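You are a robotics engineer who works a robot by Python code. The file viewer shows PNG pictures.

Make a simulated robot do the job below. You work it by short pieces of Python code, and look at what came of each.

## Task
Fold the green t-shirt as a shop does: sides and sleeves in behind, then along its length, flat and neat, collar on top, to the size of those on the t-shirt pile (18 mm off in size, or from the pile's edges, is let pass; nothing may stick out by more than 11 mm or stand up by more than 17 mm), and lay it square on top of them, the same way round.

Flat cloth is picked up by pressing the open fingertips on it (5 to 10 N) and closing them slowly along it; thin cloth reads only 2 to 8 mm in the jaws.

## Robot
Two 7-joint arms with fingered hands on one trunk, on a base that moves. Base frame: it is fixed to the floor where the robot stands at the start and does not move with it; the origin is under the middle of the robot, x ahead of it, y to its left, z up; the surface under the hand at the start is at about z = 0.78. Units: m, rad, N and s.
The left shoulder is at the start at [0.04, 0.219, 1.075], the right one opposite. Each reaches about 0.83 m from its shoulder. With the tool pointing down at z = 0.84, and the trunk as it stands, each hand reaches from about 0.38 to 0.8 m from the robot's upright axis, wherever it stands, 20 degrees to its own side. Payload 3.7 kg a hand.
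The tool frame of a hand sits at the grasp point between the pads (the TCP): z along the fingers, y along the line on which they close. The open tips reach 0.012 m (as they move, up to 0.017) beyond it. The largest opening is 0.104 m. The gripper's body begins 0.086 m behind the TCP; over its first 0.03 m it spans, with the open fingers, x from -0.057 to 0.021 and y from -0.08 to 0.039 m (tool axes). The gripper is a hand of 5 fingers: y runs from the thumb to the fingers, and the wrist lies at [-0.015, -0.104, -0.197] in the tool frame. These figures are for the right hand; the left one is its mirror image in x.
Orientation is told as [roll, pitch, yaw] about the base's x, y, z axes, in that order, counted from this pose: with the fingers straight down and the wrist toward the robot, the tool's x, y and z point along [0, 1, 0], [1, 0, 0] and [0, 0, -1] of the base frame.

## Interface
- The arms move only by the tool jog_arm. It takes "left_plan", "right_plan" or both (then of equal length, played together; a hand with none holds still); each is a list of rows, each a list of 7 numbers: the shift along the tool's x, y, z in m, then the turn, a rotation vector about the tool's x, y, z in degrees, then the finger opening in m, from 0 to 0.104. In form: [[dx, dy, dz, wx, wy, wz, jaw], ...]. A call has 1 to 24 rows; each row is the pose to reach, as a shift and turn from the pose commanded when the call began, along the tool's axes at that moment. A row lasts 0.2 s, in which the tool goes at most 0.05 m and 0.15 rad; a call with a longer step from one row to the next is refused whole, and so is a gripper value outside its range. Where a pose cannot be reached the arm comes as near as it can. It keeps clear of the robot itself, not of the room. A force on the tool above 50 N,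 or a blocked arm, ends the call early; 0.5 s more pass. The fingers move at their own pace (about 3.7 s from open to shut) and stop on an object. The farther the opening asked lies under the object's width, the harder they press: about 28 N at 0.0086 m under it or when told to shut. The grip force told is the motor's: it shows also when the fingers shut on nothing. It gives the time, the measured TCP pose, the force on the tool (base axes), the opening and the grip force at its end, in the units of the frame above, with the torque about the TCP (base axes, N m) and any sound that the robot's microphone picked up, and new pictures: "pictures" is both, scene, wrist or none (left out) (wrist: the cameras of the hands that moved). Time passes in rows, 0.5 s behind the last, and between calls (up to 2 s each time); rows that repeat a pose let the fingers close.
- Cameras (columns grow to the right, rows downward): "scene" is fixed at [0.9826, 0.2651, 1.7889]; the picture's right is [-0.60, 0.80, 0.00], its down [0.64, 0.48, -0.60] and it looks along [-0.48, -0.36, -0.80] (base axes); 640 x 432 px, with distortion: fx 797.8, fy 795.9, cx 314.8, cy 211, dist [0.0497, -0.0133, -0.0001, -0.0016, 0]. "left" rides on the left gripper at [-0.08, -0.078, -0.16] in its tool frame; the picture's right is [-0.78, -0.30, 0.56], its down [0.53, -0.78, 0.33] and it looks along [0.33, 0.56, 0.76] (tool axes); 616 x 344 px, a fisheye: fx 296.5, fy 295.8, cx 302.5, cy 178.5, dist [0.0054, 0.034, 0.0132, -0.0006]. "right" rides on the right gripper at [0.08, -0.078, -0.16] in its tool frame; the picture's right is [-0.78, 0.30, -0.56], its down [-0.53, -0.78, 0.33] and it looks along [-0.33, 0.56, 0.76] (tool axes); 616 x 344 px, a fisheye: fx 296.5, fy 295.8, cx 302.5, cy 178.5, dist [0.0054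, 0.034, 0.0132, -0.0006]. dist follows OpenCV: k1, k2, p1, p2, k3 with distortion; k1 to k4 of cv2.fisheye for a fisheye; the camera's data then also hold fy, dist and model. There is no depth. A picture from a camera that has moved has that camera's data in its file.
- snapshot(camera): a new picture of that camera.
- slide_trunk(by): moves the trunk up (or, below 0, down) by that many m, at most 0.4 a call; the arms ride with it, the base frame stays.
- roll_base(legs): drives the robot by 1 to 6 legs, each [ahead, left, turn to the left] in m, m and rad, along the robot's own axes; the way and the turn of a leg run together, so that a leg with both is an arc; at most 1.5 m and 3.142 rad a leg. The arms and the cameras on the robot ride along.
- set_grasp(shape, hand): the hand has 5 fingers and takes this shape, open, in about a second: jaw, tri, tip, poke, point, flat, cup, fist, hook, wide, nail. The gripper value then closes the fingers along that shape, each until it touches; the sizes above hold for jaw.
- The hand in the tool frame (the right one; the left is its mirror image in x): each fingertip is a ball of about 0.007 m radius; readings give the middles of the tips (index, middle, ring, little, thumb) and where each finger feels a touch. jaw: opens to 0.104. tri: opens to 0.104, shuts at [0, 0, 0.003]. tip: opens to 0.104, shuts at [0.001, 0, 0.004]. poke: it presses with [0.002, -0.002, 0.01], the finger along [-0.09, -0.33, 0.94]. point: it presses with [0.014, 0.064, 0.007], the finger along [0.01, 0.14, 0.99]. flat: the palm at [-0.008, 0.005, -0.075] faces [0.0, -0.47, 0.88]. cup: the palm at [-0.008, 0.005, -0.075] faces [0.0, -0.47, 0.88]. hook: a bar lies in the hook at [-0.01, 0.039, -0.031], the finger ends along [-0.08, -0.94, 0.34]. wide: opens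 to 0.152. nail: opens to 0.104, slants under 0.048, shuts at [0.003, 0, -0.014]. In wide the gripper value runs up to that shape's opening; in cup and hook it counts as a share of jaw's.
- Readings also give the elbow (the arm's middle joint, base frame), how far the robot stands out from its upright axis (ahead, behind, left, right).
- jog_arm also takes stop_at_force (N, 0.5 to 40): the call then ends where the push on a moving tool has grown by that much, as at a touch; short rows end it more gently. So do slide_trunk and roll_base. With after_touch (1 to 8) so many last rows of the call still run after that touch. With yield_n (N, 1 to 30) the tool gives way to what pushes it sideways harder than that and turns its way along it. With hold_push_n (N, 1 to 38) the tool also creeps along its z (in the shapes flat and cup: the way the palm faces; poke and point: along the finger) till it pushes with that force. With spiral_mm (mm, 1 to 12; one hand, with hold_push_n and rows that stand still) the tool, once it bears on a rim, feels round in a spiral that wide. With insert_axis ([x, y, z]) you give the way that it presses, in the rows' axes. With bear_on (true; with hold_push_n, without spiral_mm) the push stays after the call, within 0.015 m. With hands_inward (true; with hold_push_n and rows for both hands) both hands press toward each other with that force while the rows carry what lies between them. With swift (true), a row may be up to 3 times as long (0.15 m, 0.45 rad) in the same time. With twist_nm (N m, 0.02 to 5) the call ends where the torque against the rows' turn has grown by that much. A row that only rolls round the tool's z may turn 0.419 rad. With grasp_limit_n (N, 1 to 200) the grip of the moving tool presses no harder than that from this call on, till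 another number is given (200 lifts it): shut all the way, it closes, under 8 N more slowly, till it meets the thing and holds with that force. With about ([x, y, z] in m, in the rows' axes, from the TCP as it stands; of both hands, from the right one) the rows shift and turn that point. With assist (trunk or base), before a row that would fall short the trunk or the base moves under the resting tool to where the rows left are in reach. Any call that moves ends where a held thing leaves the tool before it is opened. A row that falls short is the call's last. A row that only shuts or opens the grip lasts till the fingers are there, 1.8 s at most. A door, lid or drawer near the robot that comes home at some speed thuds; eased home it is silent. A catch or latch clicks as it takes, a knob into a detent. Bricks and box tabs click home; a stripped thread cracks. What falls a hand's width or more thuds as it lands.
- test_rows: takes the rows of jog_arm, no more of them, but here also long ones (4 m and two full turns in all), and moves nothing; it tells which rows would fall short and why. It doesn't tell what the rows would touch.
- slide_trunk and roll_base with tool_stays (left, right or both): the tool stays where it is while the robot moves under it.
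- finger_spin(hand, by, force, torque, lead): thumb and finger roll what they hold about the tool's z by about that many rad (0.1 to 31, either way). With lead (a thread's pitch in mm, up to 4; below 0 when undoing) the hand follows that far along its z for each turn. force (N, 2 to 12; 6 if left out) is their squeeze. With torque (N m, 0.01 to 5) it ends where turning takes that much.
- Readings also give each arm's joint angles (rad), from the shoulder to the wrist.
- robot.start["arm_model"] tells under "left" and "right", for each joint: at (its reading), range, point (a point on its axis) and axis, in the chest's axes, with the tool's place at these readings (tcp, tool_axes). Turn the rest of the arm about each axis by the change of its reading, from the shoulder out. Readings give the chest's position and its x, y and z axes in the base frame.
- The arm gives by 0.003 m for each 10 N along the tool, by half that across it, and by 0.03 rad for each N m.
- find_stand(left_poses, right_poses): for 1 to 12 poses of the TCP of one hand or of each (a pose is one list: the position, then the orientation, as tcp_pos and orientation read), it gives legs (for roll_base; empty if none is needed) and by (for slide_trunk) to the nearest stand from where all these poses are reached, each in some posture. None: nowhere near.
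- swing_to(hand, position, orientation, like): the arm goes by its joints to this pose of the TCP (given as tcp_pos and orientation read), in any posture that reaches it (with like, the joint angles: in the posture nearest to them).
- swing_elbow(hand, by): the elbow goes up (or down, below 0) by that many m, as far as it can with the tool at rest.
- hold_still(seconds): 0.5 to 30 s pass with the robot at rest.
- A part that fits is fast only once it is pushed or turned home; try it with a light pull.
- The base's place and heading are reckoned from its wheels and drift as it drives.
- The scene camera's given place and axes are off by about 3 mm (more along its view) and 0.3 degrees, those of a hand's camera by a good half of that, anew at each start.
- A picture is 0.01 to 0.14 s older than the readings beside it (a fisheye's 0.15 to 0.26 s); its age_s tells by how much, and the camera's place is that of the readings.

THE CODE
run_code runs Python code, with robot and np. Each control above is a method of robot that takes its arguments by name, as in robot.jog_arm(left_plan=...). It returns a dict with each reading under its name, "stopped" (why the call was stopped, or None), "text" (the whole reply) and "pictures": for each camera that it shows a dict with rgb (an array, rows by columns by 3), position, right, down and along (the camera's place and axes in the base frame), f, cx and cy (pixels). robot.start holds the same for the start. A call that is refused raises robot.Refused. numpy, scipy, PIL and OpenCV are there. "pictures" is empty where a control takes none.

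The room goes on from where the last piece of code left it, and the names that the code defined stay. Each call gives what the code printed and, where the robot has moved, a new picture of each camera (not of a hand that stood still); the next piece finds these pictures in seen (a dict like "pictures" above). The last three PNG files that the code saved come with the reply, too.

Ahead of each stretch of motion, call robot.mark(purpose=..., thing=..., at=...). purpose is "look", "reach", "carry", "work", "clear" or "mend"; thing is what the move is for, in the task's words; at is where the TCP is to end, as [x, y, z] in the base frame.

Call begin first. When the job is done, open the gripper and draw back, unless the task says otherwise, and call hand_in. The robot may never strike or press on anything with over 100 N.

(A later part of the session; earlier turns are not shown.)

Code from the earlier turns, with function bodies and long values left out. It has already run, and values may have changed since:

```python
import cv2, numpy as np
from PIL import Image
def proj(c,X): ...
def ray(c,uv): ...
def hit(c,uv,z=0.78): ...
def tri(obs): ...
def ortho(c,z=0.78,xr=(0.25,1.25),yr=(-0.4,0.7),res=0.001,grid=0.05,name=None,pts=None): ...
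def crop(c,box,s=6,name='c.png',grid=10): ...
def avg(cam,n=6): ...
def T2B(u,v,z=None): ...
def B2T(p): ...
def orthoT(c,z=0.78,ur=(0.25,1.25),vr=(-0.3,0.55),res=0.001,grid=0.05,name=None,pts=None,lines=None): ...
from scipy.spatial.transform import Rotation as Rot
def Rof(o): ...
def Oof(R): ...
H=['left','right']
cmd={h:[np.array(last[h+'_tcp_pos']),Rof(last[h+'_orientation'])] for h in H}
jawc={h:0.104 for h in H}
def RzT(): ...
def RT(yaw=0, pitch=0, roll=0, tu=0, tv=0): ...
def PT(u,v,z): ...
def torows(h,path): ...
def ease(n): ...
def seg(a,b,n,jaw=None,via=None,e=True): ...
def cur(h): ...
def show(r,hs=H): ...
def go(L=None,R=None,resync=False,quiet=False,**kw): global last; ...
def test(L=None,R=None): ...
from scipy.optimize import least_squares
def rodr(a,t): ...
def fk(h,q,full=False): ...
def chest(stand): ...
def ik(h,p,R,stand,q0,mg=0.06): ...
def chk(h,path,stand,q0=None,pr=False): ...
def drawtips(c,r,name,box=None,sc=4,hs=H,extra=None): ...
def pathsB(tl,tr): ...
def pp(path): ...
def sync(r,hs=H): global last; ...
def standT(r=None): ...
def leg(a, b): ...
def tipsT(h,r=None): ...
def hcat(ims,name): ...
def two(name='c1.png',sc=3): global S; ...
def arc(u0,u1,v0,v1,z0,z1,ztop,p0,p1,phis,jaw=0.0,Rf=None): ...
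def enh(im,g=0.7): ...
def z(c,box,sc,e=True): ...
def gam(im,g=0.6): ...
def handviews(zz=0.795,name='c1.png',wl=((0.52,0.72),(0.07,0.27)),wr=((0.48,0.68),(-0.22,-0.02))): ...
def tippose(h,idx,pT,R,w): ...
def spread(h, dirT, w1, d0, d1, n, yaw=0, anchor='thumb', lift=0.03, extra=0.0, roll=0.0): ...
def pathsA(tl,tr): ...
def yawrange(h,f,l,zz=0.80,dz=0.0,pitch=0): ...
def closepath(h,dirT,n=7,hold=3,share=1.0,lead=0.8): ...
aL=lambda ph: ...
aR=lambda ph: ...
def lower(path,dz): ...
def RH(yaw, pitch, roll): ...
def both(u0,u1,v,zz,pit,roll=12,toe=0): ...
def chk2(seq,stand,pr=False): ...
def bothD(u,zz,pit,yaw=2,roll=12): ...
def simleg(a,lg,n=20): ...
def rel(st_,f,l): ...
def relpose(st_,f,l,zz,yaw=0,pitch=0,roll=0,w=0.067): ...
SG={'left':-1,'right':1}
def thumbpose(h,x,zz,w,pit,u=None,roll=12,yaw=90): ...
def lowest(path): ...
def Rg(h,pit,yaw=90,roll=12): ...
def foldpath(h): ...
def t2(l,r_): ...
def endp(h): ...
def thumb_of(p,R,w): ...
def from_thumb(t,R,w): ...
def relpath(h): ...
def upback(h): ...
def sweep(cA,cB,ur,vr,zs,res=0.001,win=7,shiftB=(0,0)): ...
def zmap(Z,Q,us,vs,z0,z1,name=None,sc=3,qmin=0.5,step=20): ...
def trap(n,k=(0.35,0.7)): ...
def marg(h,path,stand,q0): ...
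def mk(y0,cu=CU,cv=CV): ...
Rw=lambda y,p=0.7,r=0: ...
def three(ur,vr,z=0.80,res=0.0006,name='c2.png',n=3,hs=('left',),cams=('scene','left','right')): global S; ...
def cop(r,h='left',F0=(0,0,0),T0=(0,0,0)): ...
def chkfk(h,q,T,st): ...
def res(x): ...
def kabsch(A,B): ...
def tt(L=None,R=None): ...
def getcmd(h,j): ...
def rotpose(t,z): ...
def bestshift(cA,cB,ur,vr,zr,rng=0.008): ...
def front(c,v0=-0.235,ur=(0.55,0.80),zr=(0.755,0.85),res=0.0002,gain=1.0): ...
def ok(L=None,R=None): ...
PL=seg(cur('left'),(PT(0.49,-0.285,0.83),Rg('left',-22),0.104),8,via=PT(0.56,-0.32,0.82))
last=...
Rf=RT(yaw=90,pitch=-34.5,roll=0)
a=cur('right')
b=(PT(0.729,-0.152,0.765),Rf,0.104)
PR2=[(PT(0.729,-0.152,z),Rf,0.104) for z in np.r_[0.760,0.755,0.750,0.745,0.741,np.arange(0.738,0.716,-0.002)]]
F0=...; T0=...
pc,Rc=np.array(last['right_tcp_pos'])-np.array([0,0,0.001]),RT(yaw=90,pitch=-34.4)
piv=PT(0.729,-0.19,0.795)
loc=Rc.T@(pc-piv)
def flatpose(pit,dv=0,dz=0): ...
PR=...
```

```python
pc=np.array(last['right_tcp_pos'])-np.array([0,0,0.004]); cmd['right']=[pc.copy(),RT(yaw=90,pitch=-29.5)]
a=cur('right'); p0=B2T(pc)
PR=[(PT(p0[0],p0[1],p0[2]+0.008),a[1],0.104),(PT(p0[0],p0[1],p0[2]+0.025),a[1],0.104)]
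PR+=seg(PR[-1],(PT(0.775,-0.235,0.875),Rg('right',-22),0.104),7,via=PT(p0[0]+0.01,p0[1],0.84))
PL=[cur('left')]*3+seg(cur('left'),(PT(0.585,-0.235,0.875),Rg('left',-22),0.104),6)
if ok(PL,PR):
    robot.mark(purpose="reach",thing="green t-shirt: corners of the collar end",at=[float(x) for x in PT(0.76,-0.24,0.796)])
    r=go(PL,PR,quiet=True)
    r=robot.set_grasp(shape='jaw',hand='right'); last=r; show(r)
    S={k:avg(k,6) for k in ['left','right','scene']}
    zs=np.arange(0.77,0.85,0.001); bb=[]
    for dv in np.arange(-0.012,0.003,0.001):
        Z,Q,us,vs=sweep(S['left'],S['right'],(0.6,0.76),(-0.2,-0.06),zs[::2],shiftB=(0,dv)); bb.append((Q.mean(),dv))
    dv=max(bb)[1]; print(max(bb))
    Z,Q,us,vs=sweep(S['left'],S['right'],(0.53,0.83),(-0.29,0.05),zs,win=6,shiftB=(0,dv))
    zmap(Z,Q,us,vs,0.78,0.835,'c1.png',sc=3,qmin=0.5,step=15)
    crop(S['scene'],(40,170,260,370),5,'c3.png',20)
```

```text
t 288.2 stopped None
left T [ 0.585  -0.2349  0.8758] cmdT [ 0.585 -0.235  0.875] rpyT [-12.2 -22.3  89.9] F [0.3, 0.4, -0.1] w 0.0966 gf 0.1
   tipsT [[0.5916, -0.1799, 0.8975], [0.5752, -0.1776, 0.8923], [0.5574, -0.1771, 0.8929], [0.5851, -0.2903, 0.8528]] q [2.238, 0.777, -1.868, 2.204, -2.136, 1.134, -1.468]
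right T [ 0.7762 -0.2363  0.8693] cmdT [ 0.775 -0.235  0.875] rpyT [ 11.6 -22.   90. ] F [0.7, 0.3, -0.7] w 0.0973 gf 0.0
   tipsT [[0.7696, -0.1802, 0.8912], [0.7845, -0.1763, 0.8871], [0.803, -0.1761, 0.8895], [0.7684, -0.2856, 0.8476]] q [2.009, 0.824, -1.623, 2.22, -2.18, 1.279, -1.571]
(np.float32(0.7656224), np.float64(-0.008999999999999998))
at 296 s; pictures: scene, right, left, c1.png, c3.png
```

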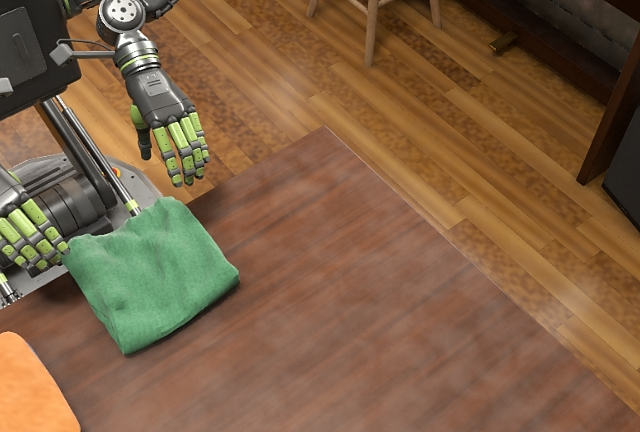

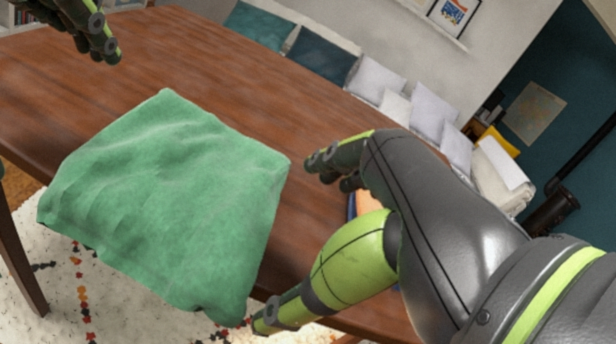

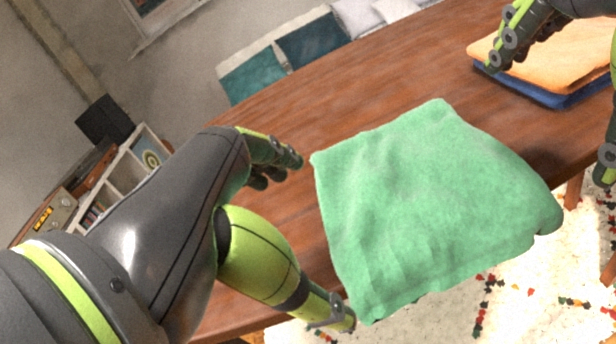

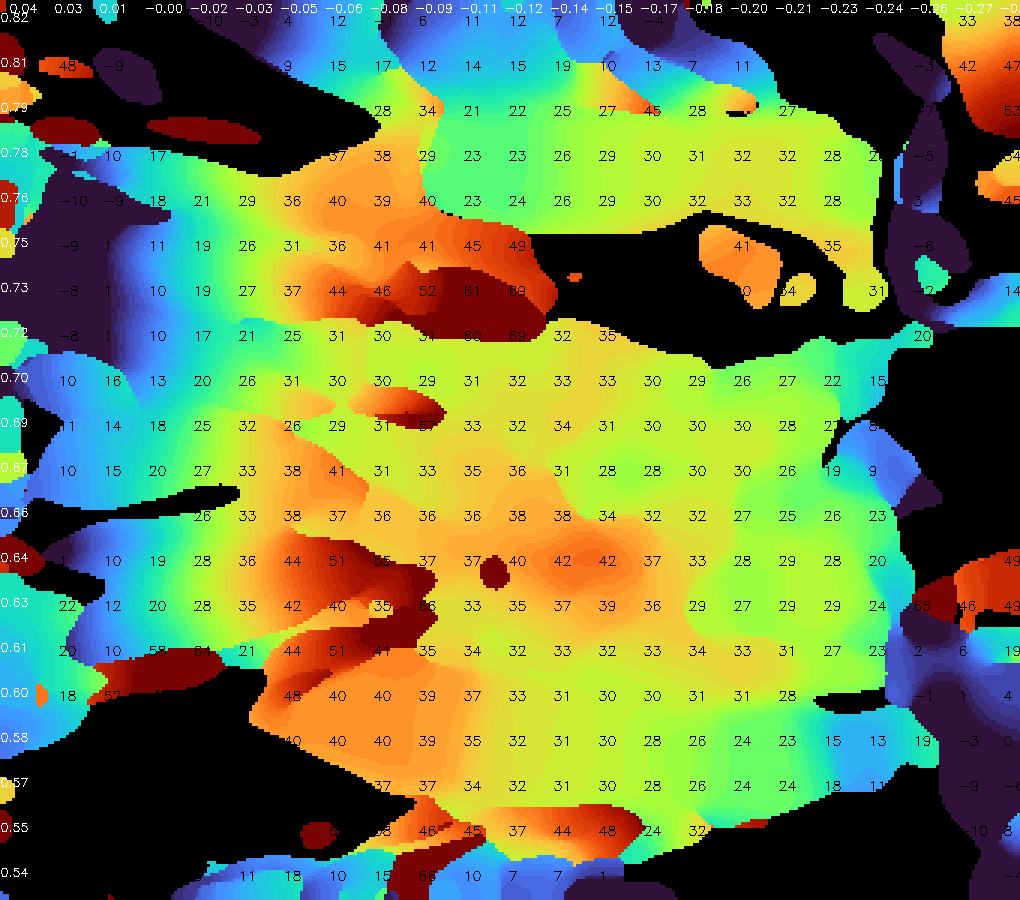

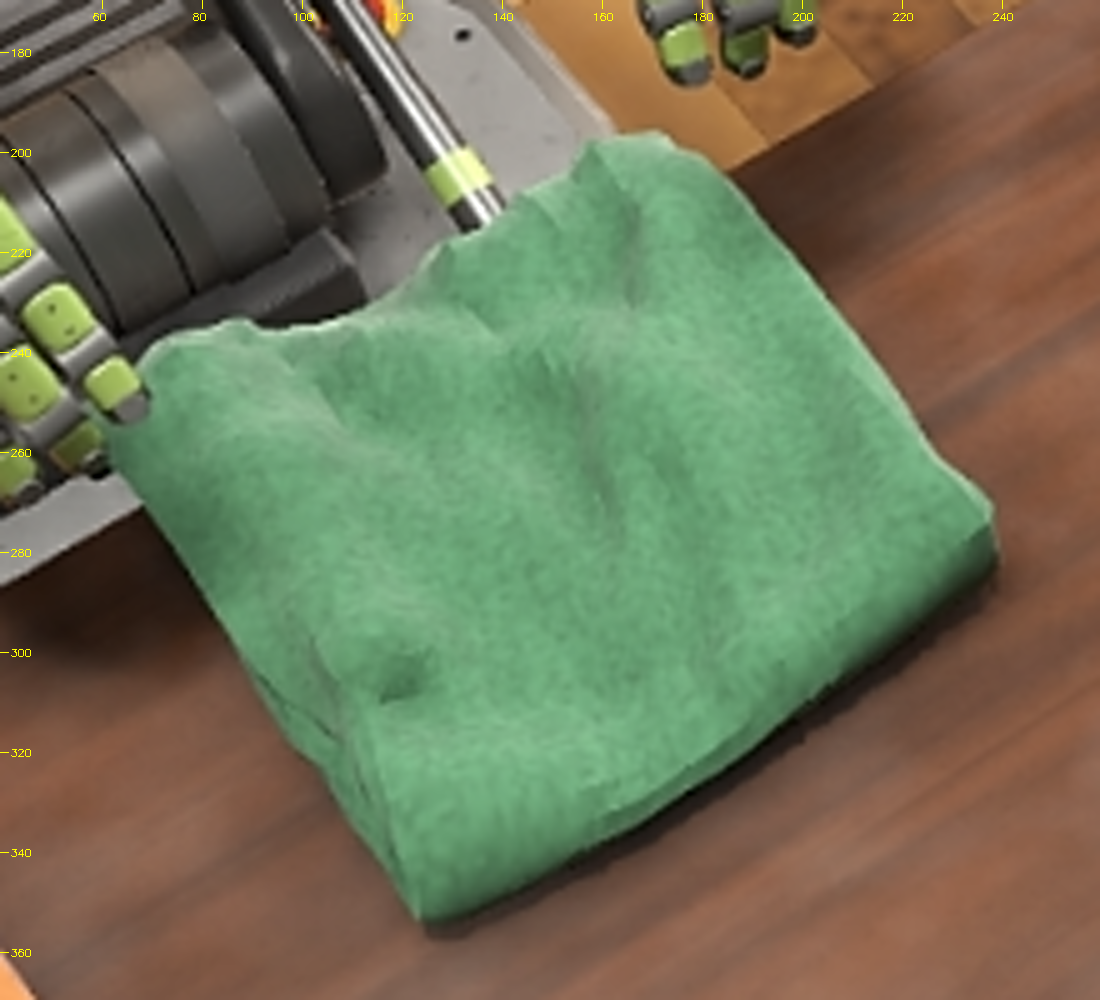

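```python
def camR(c): return np.array([c['right'],c['down'],c['along']]).T
def withpose(c,rv,t=(0,0,0)):
    d=dict(c); M=Rot.from_rotvec(rv).as_matrix()
    for k in ('right','down','along'): d[k]=M@np.array(c[k])
    d['position']=np.array(c['position'])+np.array(t); return d
def rectify(cA,cB,f=420,W=1000,Hh=900):
    ex=np.array(cB['position'])-np.array(cA['position']); ex/=np.linalg.norm(ex)
    ez=np.array(cA['along'])+np.array(cB['along']); ez-=ex*(ez@ex); ez/=np.linalg.norm(ez); ey=np.cross(ez,ex)
    X,Y=np.meshgrid(np.arange(W)-W/2,np.arange(Hh)-Hh/2); D=X[...,None]*ex+Y[...,None]*ey+f*ez; D/=np.linalg.norm(D,axis=-1,keepdims=True)
    out=[]
    for c in (cA,cB):
        uv=proj(c,np.array(c['position'])+D).astype(np.float32); out.append((cv2.remap(c['rgb'],uv[...,0],uv[...,1],cv2.INTER_CUBIC),uv))
    return out
def matches(cA,cB):
    (ia,ua),(ib,ub)=rectify(cA,cB); sift=cv2.SIFT_create(contrastThreshold=0.01); cl=cv2.createCLAHE(3,(12,12))
    ka,da=sift.detectAndCompute(cl.apply(cv2.cvtColor(ia,cv2.COLOR_RGB2GRAY)),None); kb,db=sift.detectAndCompute(cl.apply(cv2.cvtColor(ib,cv2.COLOR_RGB2GRAY)),None)
    ms=[m for m,n in cv2.BFMatcher().knnMatch(da,db,k=2) if m.distance<0.8*n.distance]
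    P=np.array([[*ka[m.queryIdx].pt,*kb[m.trainIdx].pt] for m in ms]); P=P[(abs(P[:,1]-P[:,3])<20)&(P[:,0]-P[:,2]>-15)]
    g=lambda u,p:cv2.remap(u,p[:,0:1].astype(np.float32),p[:,1:2].astype(np.float32),cv2.INTER_LINEAR)[:,0]
    vis=np.hstack([ia,ib]).copy()
    for p in P: cv2.circle(vis,(int(p[0]),int(p[1])),3,(255,0,0),1); cv2.circle(vis,(int(p[2])+ia.shape[1],int(p[3])),3,(255,0,0),1)
    return g(ua,P[:,:2]),g(ub,P[:,2:]),vis
pa,pb,vis=matches(S['left'],S['right']); Image.fromarray(vis).save('c1.png'); print(len(pa))
def tri2(cA,cB,pa,pb):
    a=ray(cA,pa); b=ray(cB,pb); a/=np.linalg.norm(a,axis=1,keepdims=True); b/=np.linalg.norm(b,axis=1,keepdims=True)
    t=np.array(cB['position'])-np.array(cA['position']); ab=(a*b).sum(1); ta=a@t; tb=b@t
    s=(ta-ab*tb)/(1-ab**2+1e-12); n=np.cross(t,a); n/=np.linalg.norm(n,axis=1,keepdims=True)
    return np.array(cA['position'])+a*s[:,None],(n*b).sum(1),s
X,e,s=tri2(S['left'],S['right'],pa,pb); XT=B2T(X)
o=np.argsort(s)
for i in o[::max(1,len(o)//50)]: print(np.round(XT[i],3),round(s[i],2),round(e[i]*1000,1))
```

```text
239
[ 0.679 -0.338  0.974] 0.07 25.1
[ 0.703 -0.348  0.881] 0.15 -17.5
[ 0.608 -0.246  0.806] 0.24 -26.7
[ 0.599 -0.248  0.805] 0.24 -21.2
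[ 0.607 -0.225  0.816] 0.24 -27.5
[ 0.588 -0.243  0.803] 0.24 -30.7
[ 0.652 -0.248  0.793] 0.25 -25.5
[ 0.669 -0.238  0.8  ] 0.25 -25.7
[ 0.618 -0.257  0.783] 0.25 -25.3
[ 0.675 -0.238  0.798] 0.25 -24.8
[ 0.68  -0.224  0.807] 0.25 -24.6
[ 0.687 -0.224  0.807] 0.25 -23.1
[ 0.674 -0.218  0.808] 0.25 -23.3
[ 0.679 -0.215  0.811] 0.26 -22.7
[ 0.662 -0.261  0.776] 0.26 -25.7
[ 0.703 -0.233  0.801] 0.26 -22.9
[ 0.668 -0.259  0.775] 0.26 -26.0
[ 0.681 -0.247  0.781] 0.26 -25.3
[ 0.678 -0.256  0.774] 0.26 -26.4
[ 0.757 -0.256  0.804] 0.27 -22.1
[ 0.75  -0.232  0.813] 0.27 -20.7
[ 0.637 -0.181  0.818] 0.27 -20.1
[ 0.635 -0.175  0.821] 0.27 -20.4
[ 0.772 -0.232  0.805] 0.28 -22.3
[ 0.602 -0.158  0.815] 0.29 -19.4
[ 0.599 -0.118  0.825] 0.31 -16.7
[ 0.607 -0.096  0.828] 0.33 -18.0
[ 0.614 -0.09   0.826] 0.33 -16.8
[ 0.646 -0.08   0.82 ] 0.35 -13.4
[ 0.732 -0.078  0.818] 0.36 -16.7
[0.652 0.026 0.795] 0.45 -12.0
[0.6   0.033 0.795] 0.46 -13.9
[0.589 0.058 0.805] 0.48 -13.4
[0.684 0.077 0.797] 0.5 -12.5
[0.755 0.079 0.794] 0.51 -11.6
[0.782 0.094 0.8  ] 0.53 -10.5
[0.705 0.112 0.794] 0.53 -11.5
[0.806 0.11  0.801] 0.55 -10.5
[0.624 0.192 0.807] 0.6 -10.8
[0.602 0.216 0.8  ] 0.62 -11.8
[0.675 0.236 0.808] 0.64 -11.8
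[0.652 0.262 0.814] 0.66 -12.1
[0.499 0.255 0.81 ] 0.67 -11.0
[0.834 0.254 0.805] 0.69 -10.0
[0.631 0.292 0.807] 0.69 -10.7
[0.47  0.276 0.81 ] 0.7 -11.0
[0.884 0.252 0.804] 0.7 -9.4
[0.563 0.312 0.811] 0.71 -11.4
[0.752 0.338 0.801] 0.75 -9.4
[1.074 0.004 0.402] 0.84 -11.3
[0.879 0.007 0.058] 1.05 -10.5
[0.814 1.229 0.673] 1.65 -12.6
[0.949 1.271 0.777] 1.69 -20.0
[0.577 1.28  0.576] 1.71 -4.7
[0.478 1.312 0.659] 1.73 -10.4
[0.332 1.334 0.733] 1.75 -10.1
[0.433 1.378 0.637] 1.8 -9.2
[0.547 1.424 0.756] 1.82 -10.4
[0.873 1.4   0.611] 1.83 -8.2
[0.605 1.625 0.733] 2.02 -17.8
at 296 s; pictures: c1.png
```

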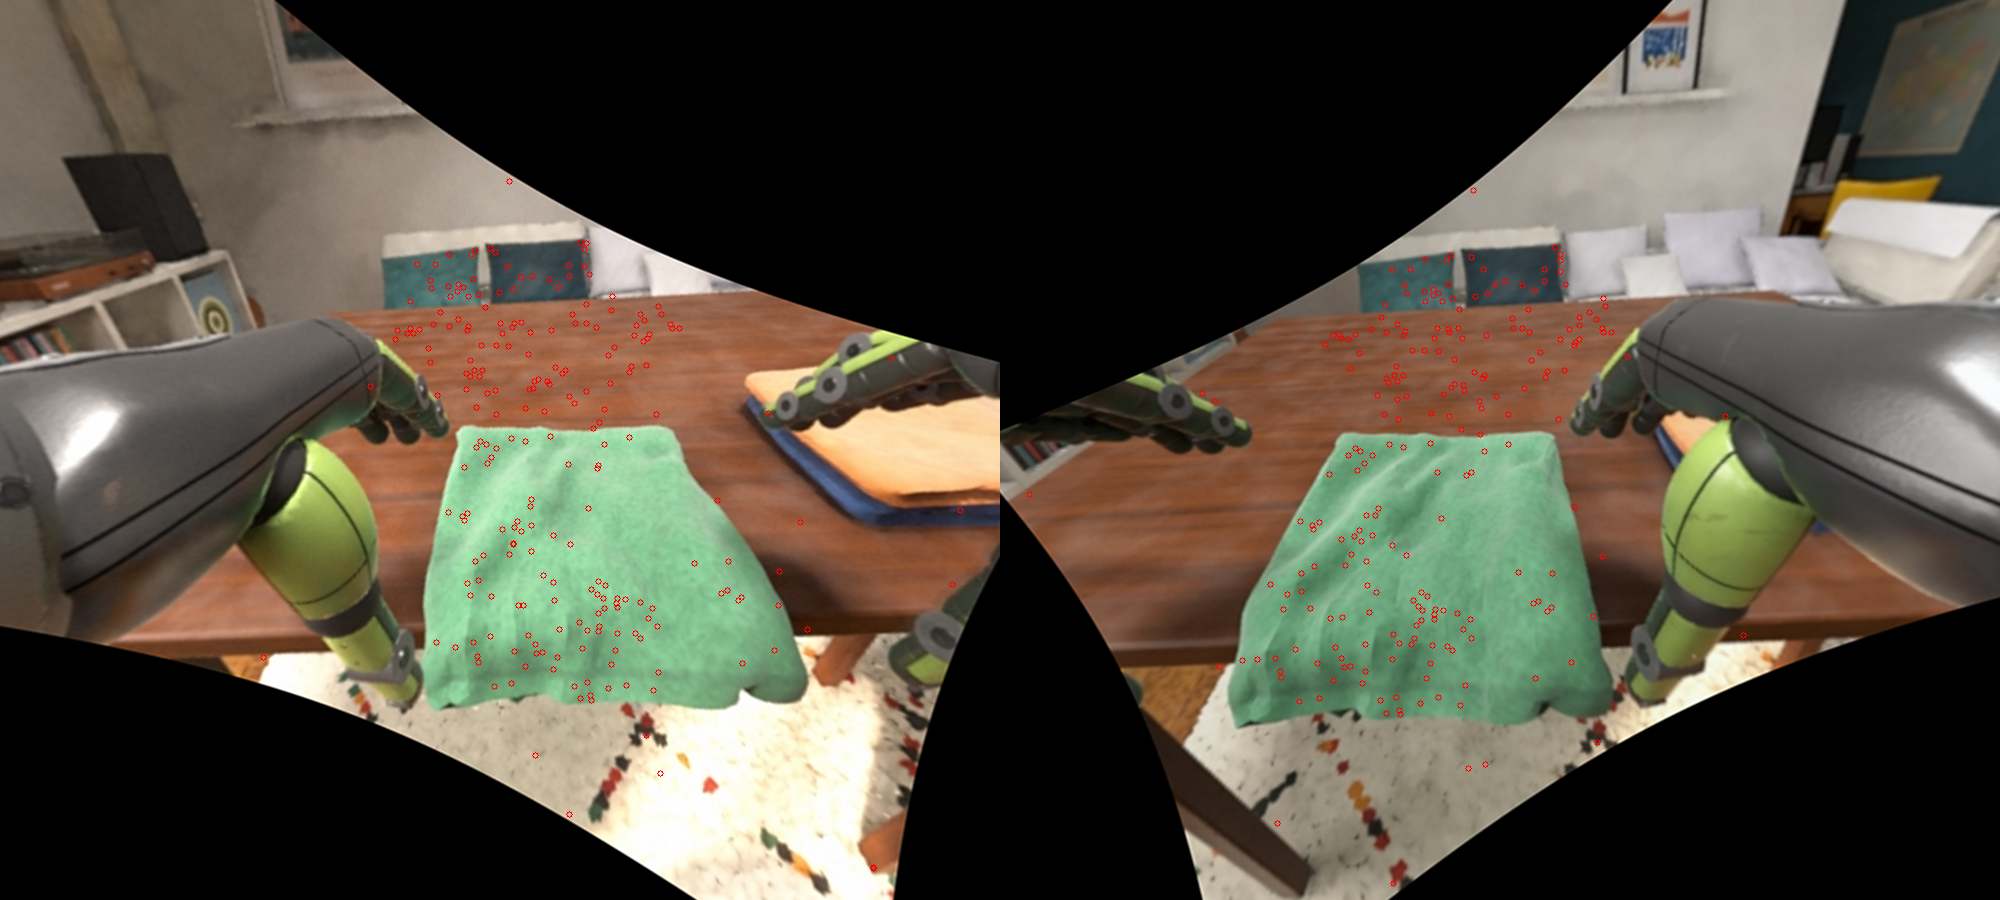

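```python
def istable(c,p):
    px=c['rgb'][np.clip(p[:,1].astype(int),0,343),np.clip(p[:,0].astype(int),0,615)].astype(float)
    return (px[:,0]>px[:,1]*1.25)&(px[:,0]<215)&(px[:,0]>70)
def calib(cA,cB,pr=True):
    pa,pb,vis=matches(cA,cB); X,e,s=tri2(cA,cB,pa,pb); XT=B2T(X)
    tb=istable(cA,pa)&istable(cB,pb)&(abs(XT[:,2]-0.79)<0.045)&(XT[:,1]>-0.21)&(XT[:,1]<0.45)&(XT[:,0]>0.3)&(XT[:,0]<1.26)
    keep=(s>0.1)&(abs(e-np.median(e))<0.025)
    def cams(x): return withpose(cA,x[0:3],-x[6:9]/2+np.array([0,0,x[9]])),withpose(cB,x[3:6],x[6:9]/2+np.array([0,0,x[9]]))
    def res(x):
        a,b=cams(x); X,e,s=tri2(a,b,pa,pb)
        Xa=hit(a,pa[tb],0.78); d=(proj(b,Xa)-pb[tb]).ravel()/0.5
        return np.r_[e[keep]*296/0.5,d]
    def full(x):
        r_=res(x); r_=np.sign(r_)*np.sqrt(2*np.log1p(r_**2/2)*1.0)
        return np.r_[r_,x[:6]/0.007,x[6:9]/0.004,x[9]/0.003]
    x=least_squares(lambda x:np.r_[res(x),x[:6]/0.007,x[6:9]/0.004,x[9]/0.003],np.zeros(10),loss='soft_l1',x_scale=0.005).x
    x=least_squares(full,x,x_scale=0.005).x
    if pr: print('n',keep.sum(),'table',tb.sum(),'x',np.round(x*1000,1),'med res px',np.round(np.median(abs(res(x)))*0.5,2))
    return cams(x)
cA,cB=calib(S['left'],S['right'])
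zs=np.arange(0.755,0.83,0.0007)
Z,Q,us,vs=sweep(cA,cB,(0.53,0.83),(-0.29,0.05),zs,win=5)
zmap(Z,Q,us,vs,0.775,0.82,'c1.png',sc=3,qmin=0.5,step=15);
```

```text
n 235 table 81 x [-8.5  5.3  5.1 -0.1  3.  -6.6  1.8  4.5 -0.8 -0.2] med res px 0.24
at 296 s; pictures: c1.png
```

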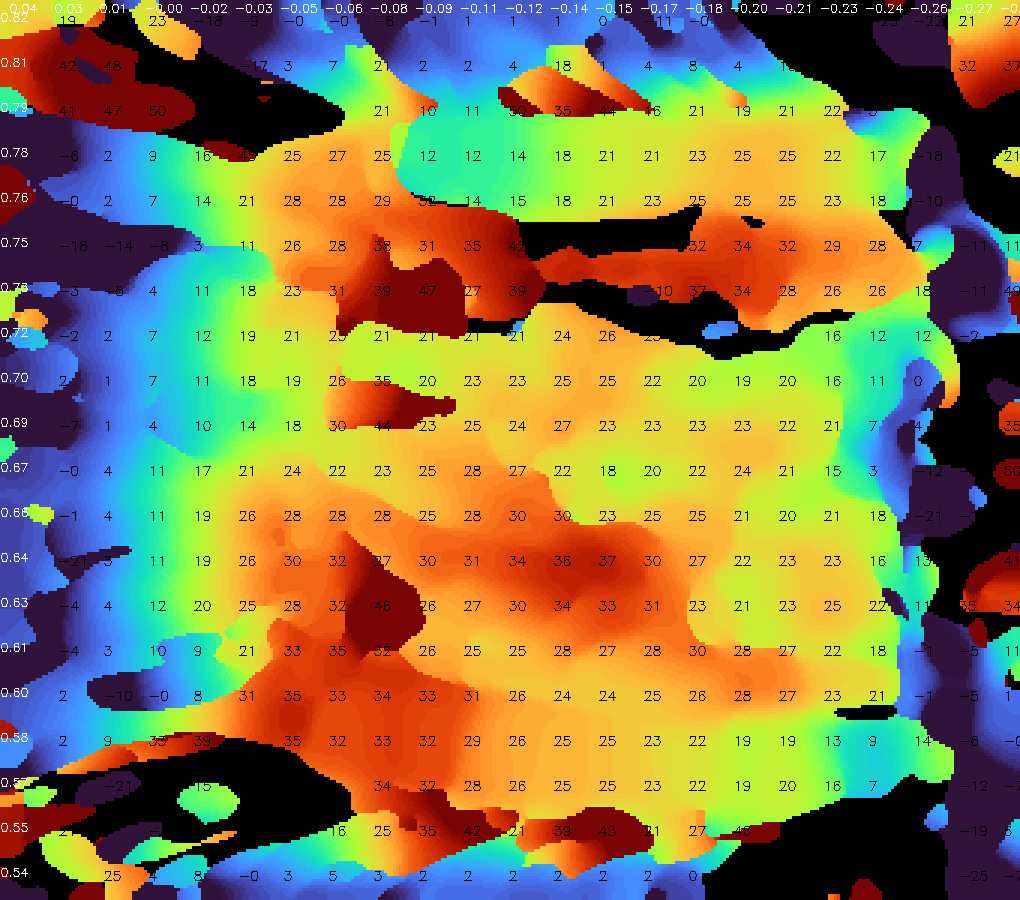

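```python
crop(S['left'],(330,190,590,340),6,'c1.png',20); crop(S['right'],(20,180,280,340),6,'c2.png',20)
print(B2T(cA['position']),B2T(cB['position']))
```

```text
[ 0.63010657 -0.374129    1.00681813] [ 0.73089089 -0.37076001  1.000905  ]
at 296 s; pictures: c1.png, c2.png
```

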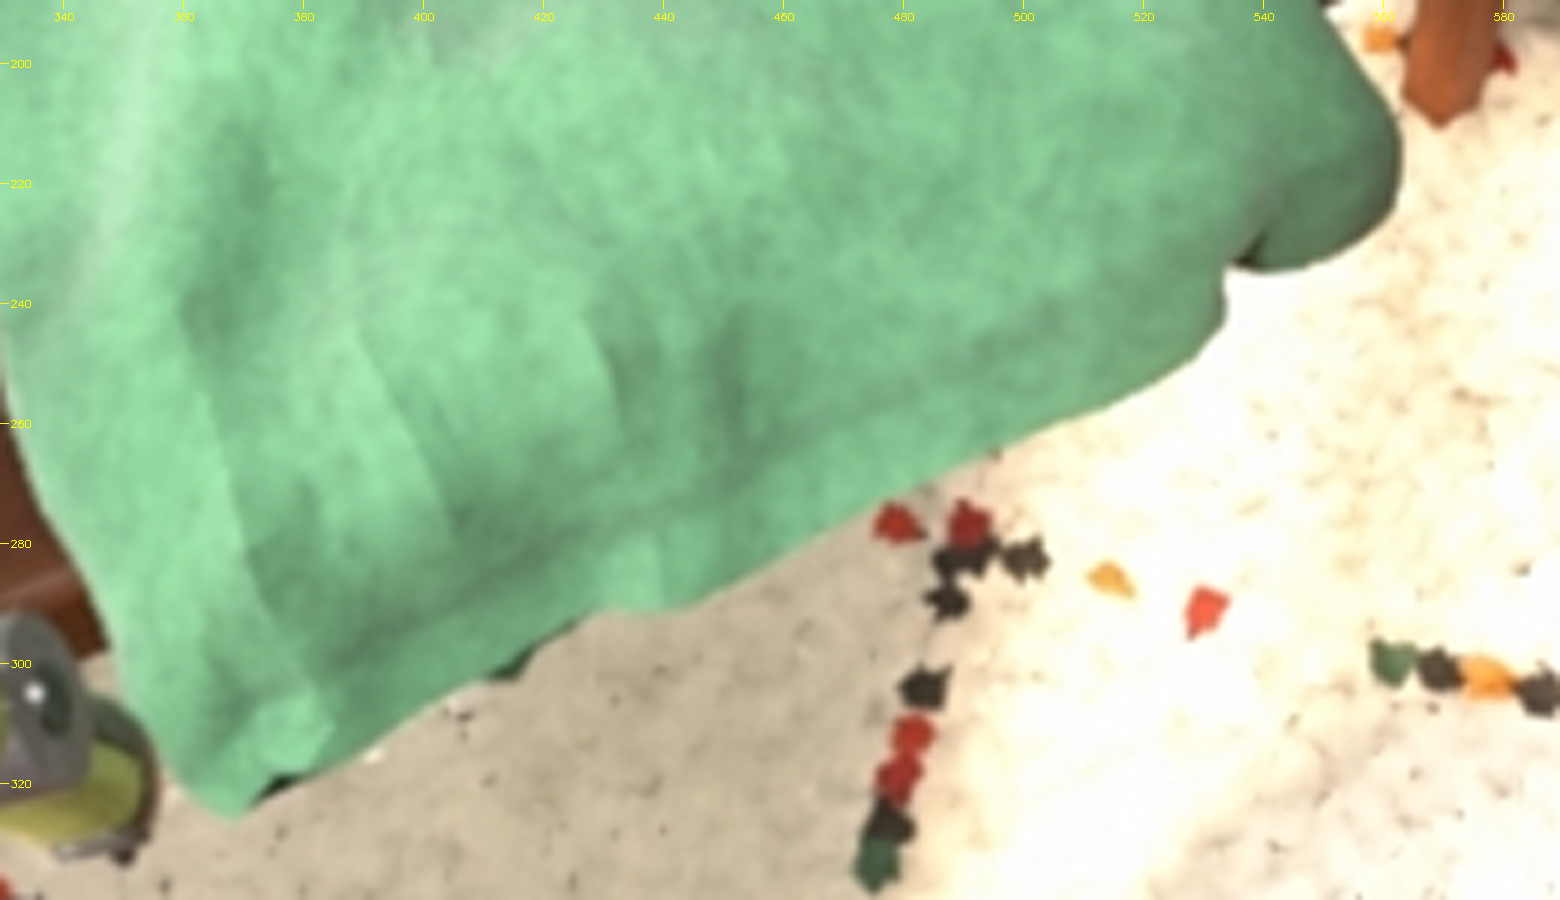

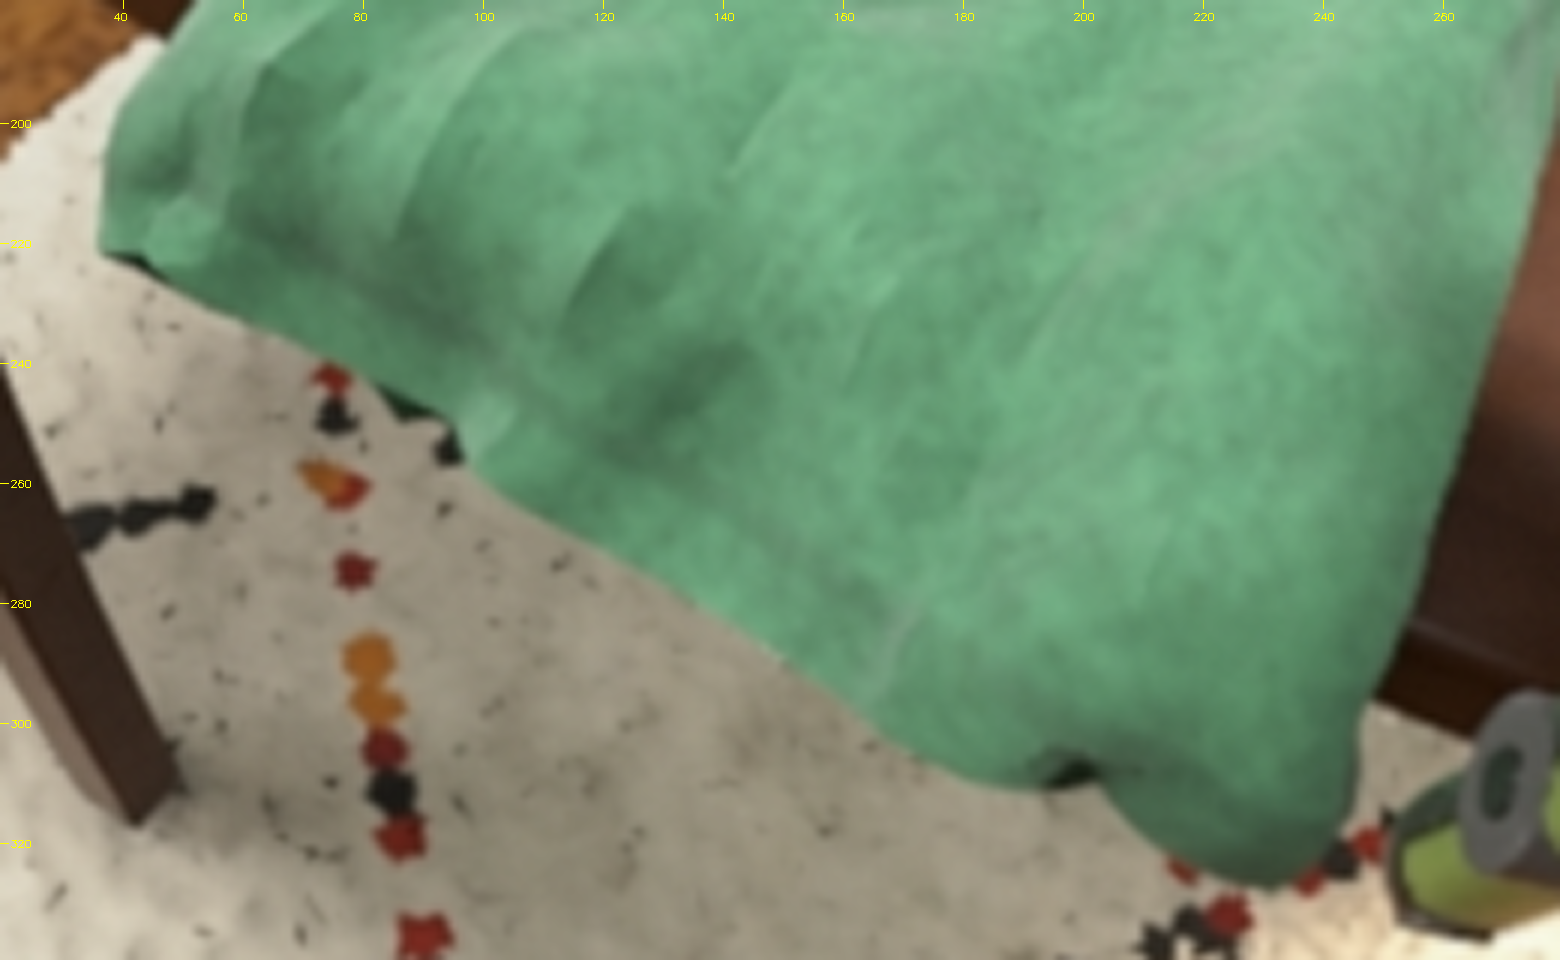

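```python
def t3(l,r_):
    X,e=tri([(cA,l),(cB,r_)]); return np.round(B2T(X),4),np.round(e,1).tolist()
print('hem corner -u',t3((368,326),(36.5,221.5)))
print('dark bit -u',t3((376,320.5),(42,223)))
print('collar tip -u',t3((415,303),(86,249.5)))
print('hem 430',t3((429,291),(95,251)))
print('notch +u',t3((537.5,232),(199,308.5)))
print('corner +u low',t3((556,229),(232,327)))
print('corner +u side',t3((563,214),(245,314)))
crop(S['scene'],(40,170,260,370),5,'c3.png',20)
a=orthoT(cA,z=0.78,ur=(0.52,0.84),vr=(-0.30,-0.16),res=0.0004,grid=0.02); b=orthoT(cB,z=0.78,ur=(0.52,0.84),vr=(-0.30,-0.16),res=0.0004,grid=0.02)
c=orthoT(S['left'],z=0.78,ur=(0.52,0.84),vr=(-0.30,-0.16),res=0.0004,grid=0.02); d=orthoT(S['right'],z=0.78,ur=(0.52,0.84),vr=(-0.30,-0.16),res=0.0004,grid=0.02)
hcat([a,b,c,d],'c1.png')
```

```text
hem corner -u (array([ 0.5823, -0.2644,  0.7654]), [[-0.0, -0.0], [-0.1, 0.0]])
dark bit -u (array([ 0.5917, -0.2658,  0.7725]), [[0.1, 0.1], [0.0, -0.1]])
collar tip -u (array([ 0.6268, -0.2519,  0.7438]), [[-0.1, -0.2], [-0.1, 0.2]])
hem 430 (array([ 0.6423, -0.2574,  0.7642]), [[0.2, 0.5], [0.2, -0.5]])
notch +u (array([ 0.7425, -0.2702,  0.7862]), [[0.6, 0.9], [0.4, -1.1]])
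corner +u low (array([ 0.7776, -0.2594,  0.7503]), [[-0.3, -0.5], [-0.2, 0.5]])
corner +u side (array([ 0.7793, -0.2592,  0.7765]), [[-2.1, -4.0], [-2.1, 4.2]])
at 296 s; pictures: c3.png, c1.png
```

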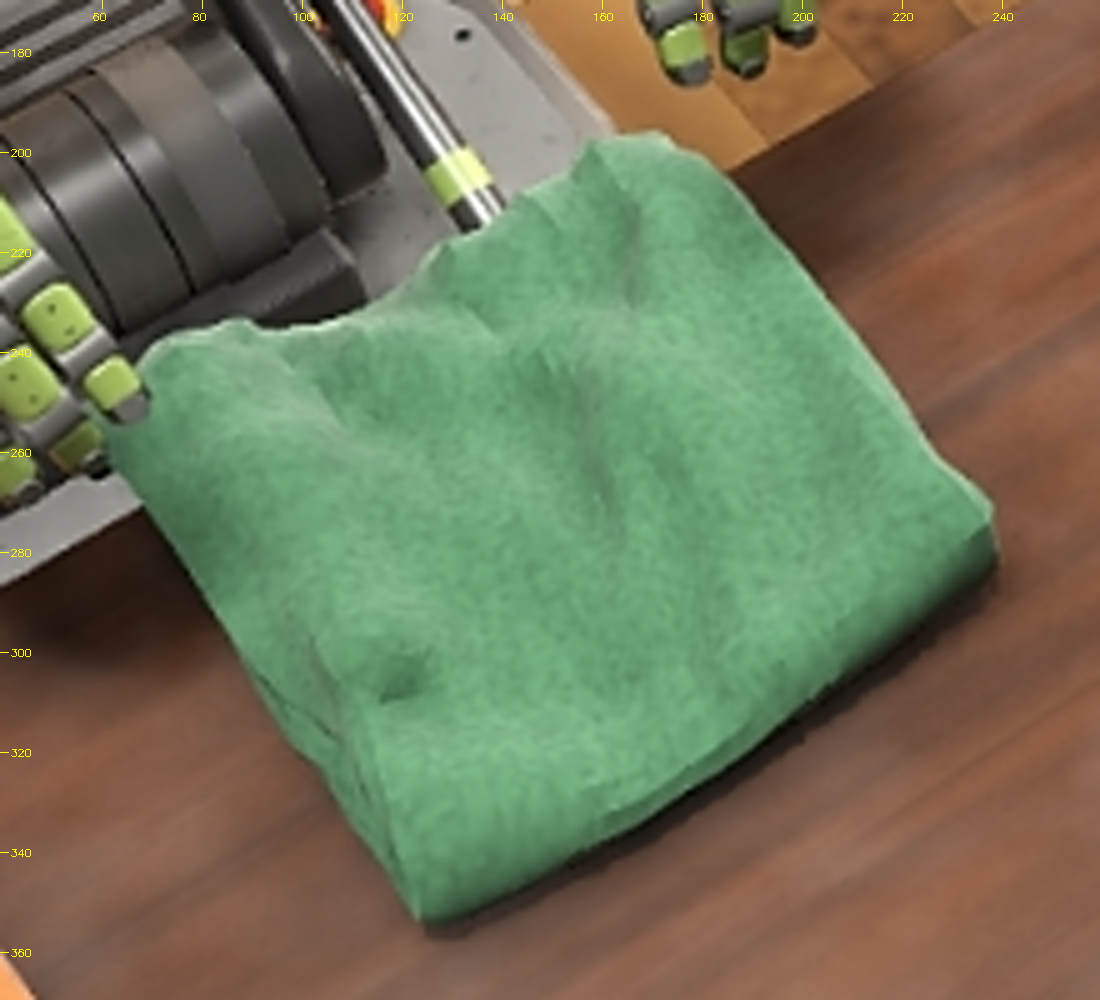

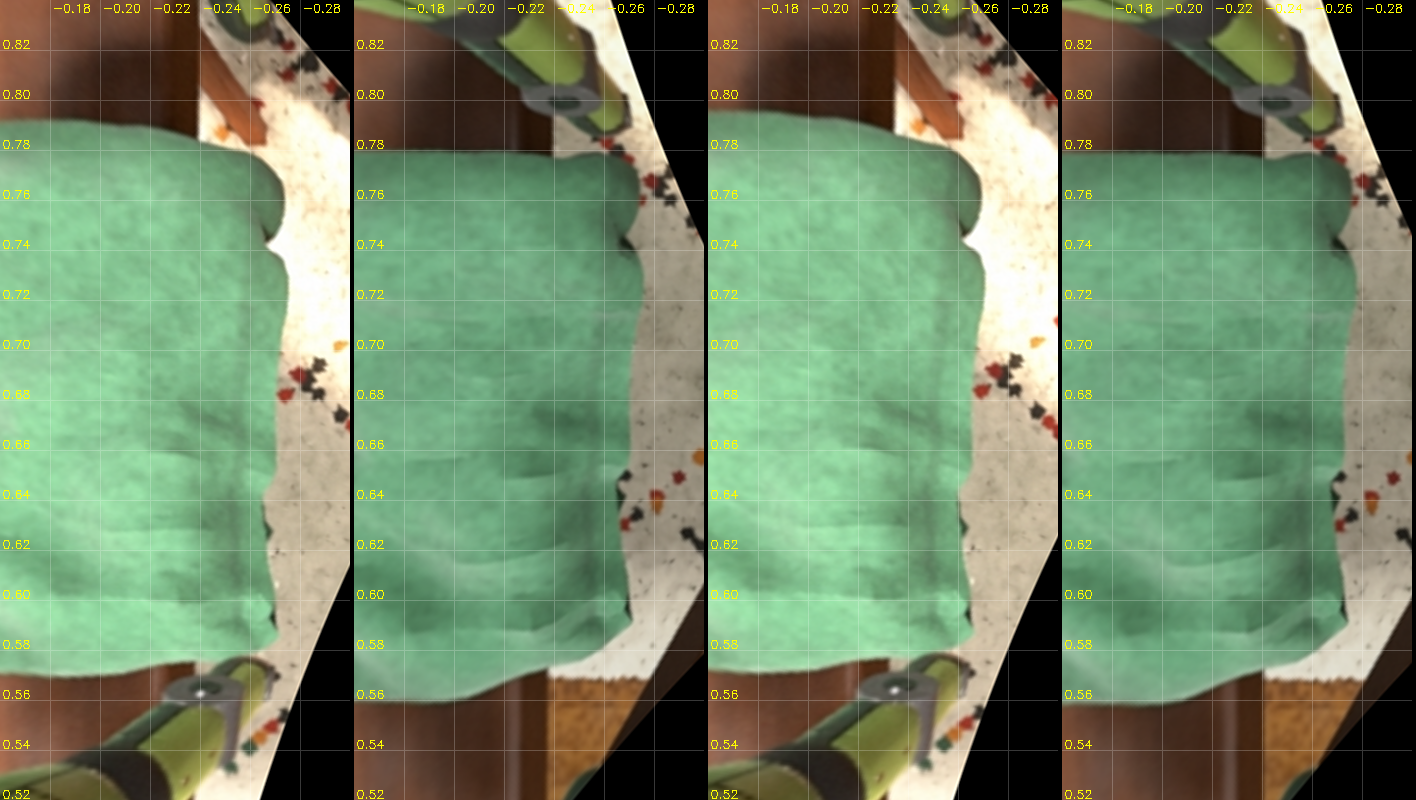

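```python
FACE={'left':-0.2245,'right':-0.2275}; UG={'left':0.603,'right':0.756}
qs={h:np.array(last[h+'_joint angles']) for h in H}
def scan(stand,pit,roll=13,pr=False):
    out=[]
    for h in H:
        a=(PT(UG[h],stand[1]+0.72-0.235,0.875+stand[3]+0.185),Rg(h,-22),0.1)
        T0=thumbpose(h,-0.07,0.735,0.104,pit,roll=roll); T1=thumbpose(h,-0.012,0.735,0.104,pit,roll=roll); T2=thumbpose(h,-0.014,0.785,0.0,pit,roll=roll)
        path=seg(a,T0,6,e=False)+[T1,T2]
        q=qs[h].copy(); es=[]
        for p,R,_ in path:
            q,e=ik(h,p,R,stand,q,mg=0.1); es.append(e)
        c,C=chest(stand); pts=fk(h,q,True)[2]@C.T+c
        out.append((round(max(es)*1000),np.round(q,1).tolist(),np.round(B2T(pts[3]),2).tolist()))
    return out
for pit in (-50,-65,-80):
    for v in (-0.78,-0.86):
        for dz in (-0.185,-0.30):
            o=scan((0.678,v,90,dz),pit); print(pit,v,dz,o[0],o[1][:2])
```

```text
-50 -0.78 -0.185 (46, [2.3, 0.2, -2.5, 2.1, -2.8, 1.3, -0.6], [0.4, -0.5, 1.09]) (46, [2.3, 0.2, -2.5, 2.1, -2.8, 1.3, -0.6])
-50 -0.78 -0.3 (15, [2.3, 0.6, -2.1, 2.1, -2.8, 1.1, -1.1], [0.29, -0.53, 0.95]) (15, [2.3, 0.6, -2.1, 2.1, -2.8, 1.1, -1.1])
-50 -0.86 -0.185 (46, [2.2, 0.2, -2.5, 1.8, -2.8, 1.0, -0.7], [0.4, -0.56, 1.06]) (46, [2.2, 0.2, -2.5, 1.8, -2.8, 1.0, -0.7])
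-50 -0.86 -0.3 (16, [2.1, 0.6, -2.0, 1.8, -2.8, 0.9, -1.2], [0.3, -0.58, 0.91]) (15, [2.1, 0.6, -2.0, 1.8, -2.8, 0.9, -1.3])
-65 -0.78 -0.185 (72, [2.2, 0.1, -2.5, 2.1, -2.8, 1.6, -0.5], [0.45, -0.48, 1.07]) (71, [2.2, 0.1, -2.5, 2.1, -2.8, 1.6, -0.5])
-65 -0.78 -0.3 (48, [2.5, 0.2, -2.5, 2.2, -2.8, 1.3, -0.6], [0.41, -0.55, 1.03]) (47, [2.6, 0.2, -2.5, 2.2, -2.8, 1.3, -0.6])
-65 -0.86 -0.185 (79, [2.2, 0.1, -2.5, 1.8, -2.8, 1.3, -0.6], [0.44, -0.55, 1.05]) (79, [2.2, 0.1, -2.5, 1.8, -2.8, 1.3, -0.6])
-65 -0.86 -0.3 (54, [2.4, 0.2, -2.5, 1.8, -2.8, 1.1, -0.7], [0.41, -0.6, 1.0]) (54, [2.4, 0.2, -2.5, 1.9, -2.8, 1.1, -0.7])
-80 -0.78 -0.185 (94, [2.2, -0.0, -2.5, 2.1, -2.8, 1.9, -0.4], [0.48, -0.47, 1.05]) (93, [2.2, -0.0, -2.5, 2.1, -2.8, 1.9, -0.4])
-80 -0.78 -0.3 (71, [2.5, 0.0, -2.5, 2.2, -2.8, 1.7, -0.5], [0.46, -0.53, 1.01]) (70, [2.5, 0.0, -2.5, 2.2, -2.8, 1.7, -0.5])
-80 -0.86 -0.185 (107, [2.1, -0.0, -2.5, 1.8, -2.8, 1.7, -0.6], [0.48, -0.54, 1.03]) (107, [2.1, -0.0, -2.5, 1.8, -2.8, 1.7, -0.6])
-80 -0.86 -0.3 (84, [2.4, 0.1, -2.5, 1.8, -2.8, 1.5, -0.6], [0.45, -0.58, 0.99]) (84, [2.4, 0.1, -2.5, 1.9, -2.8, 1.5, -0.6])
at 296 s; pictures: none, as the robot has not moved
```

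```python
def flip(q): q=np.array(q,float); q[4]+=np.pi; q[5]*=-1; q[6]+=np.pi; return q
def scan2(stand,pit,roll=13,toe=0,fl=False,h='left',mg=0.1):
    yaw=90+SG[h]*toe
    T0=thumbpose(h,-0.07,0.735,0.104,pit,roll=roll,yaw=yaw); T1=thumbpose(h,-0.012,0.735,0.104,pit,roll=roll,yaw=yaw); T2=thumbpose(h,-0.014,0.785,0.0,pit,roll=roll,yaw=yaw)
    a=(PT(UG[h],stand[1]+0.72-0.235,0.875+stand[3]+0.185),Rg(h,-22),0.1)
    path=seg(a,T0,6,e=False)+[T1,T2]; q=flip(qs[h]) if fl else qs[h].copy(); es=[]
    for p,R,_ in path:
        q,e=ik(h,p,R,stand,q,mg=mg); es.append(e)
    c,C=chest(stand); pts=fk(h,q,True)[2]@C.T+c
    return round(max(es)*1000),np.round(q,1).tolist(),np.round(B2T(pts[3]),2).tolist()
for pit in (-55,-70,-85):
    for v,dz in ((-0.78,-0.185),(-0.78,-0.3),(-0.85,-0.185),(-0.85,-0.3)):
        print('flip',pit,v,dz,scan2((0.678,v,90,dz),pit,fl=True))
for toe in (-15,0,15):
    for roll in (0,13):
        print('same',toe,roll,[scan2((0.678,-0.8,90,-0.31),pit,roll=roll,toe=toe,mg=0.04)[0] for pit in (-45,-50,-55,-60)])
```

```text
flip -55 -0.78 -0.185 (0, [1.8, 0.7, -2.1, 2.2, -0.2, -1.3, 2.1], [0.28, -0.48, 0.94])
flip -55 -0.78 -0.3 (0, [2.0, 0.7, -1.9, 2.2, 0.1, -1.2, 2.0], [0.27, -0.51, 0.89])
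flip -55 -0.85 -0.185 (0, [1.7, 0.6, -2.0, 1.9, -0.2, -1.1, 2.1], [0.29, -0.54, 0.93])
flip -55 -0.85 -0.3 (0, [2.0, 0.6, -1.9, 1.9, 0.1, -1.0, 1.9], [0.29, -0.56, 0.87])
flip -70 -0.78 -0.185 (0, [1.7, 0.6, -2.2, 2.1, -0.6, -1.5, 2.2], [0.29, -0.47, 0.92])
flip -70 -0.78 -0.3 (0, [2.0, 0.7, -2.0, 2.2, -0.3, -1.4, 2.1], [0.27, -0.5, 0.87])
flip -70 -0.85 -0.185 (0, [1.7, 0.6, -2.1, 1.8, -0.6, -1.3, 2.3], [0.3, -0.53, 0.91])
flip -70 -0.85 -0.3 (0, [1.9, 0.6, -2.0, 1.9, -0.3, -1.2, 2.1], [0.29, -0.55, 0.85])
flip -85 -0.78 -0.185 (0, [1.6, 0.5, -2.3, 2.0, -0.8, -1.7, 2.3], [0.31, -0.46, 0.9])
flip -85 -0.78 -0.3 (0, [1.9, 0.6, -2.1, 2.1, -0.6, -1.5, 2.2], [0.29, -0.48, 0.85])
flip -85 -0.85 -0.185 (0, [1.6, 0.5, -2.2, 1.7, -0.8, -1.5, 2.4], [0.32, -0.52, 0.89])
flip -85 -0.85 -0.3 (0, [1.8, 0.6, -2.1, 1.9, -0.7, -1.3, 2.2], [0.3, -0.54, 0.83])
same -15 0 [0, 0, 0, 0]
same -15 13 [0, 0, 0, 0]
same 0 0 [0, 0, 0, 0]
same 0 13 [0, 7, 20, 31]
same 15 0 [0, 4, 19, 32]
same 15 13 [0, 0, 0, 3]
at 296 s; pictures: none, as the robot has not moved
```

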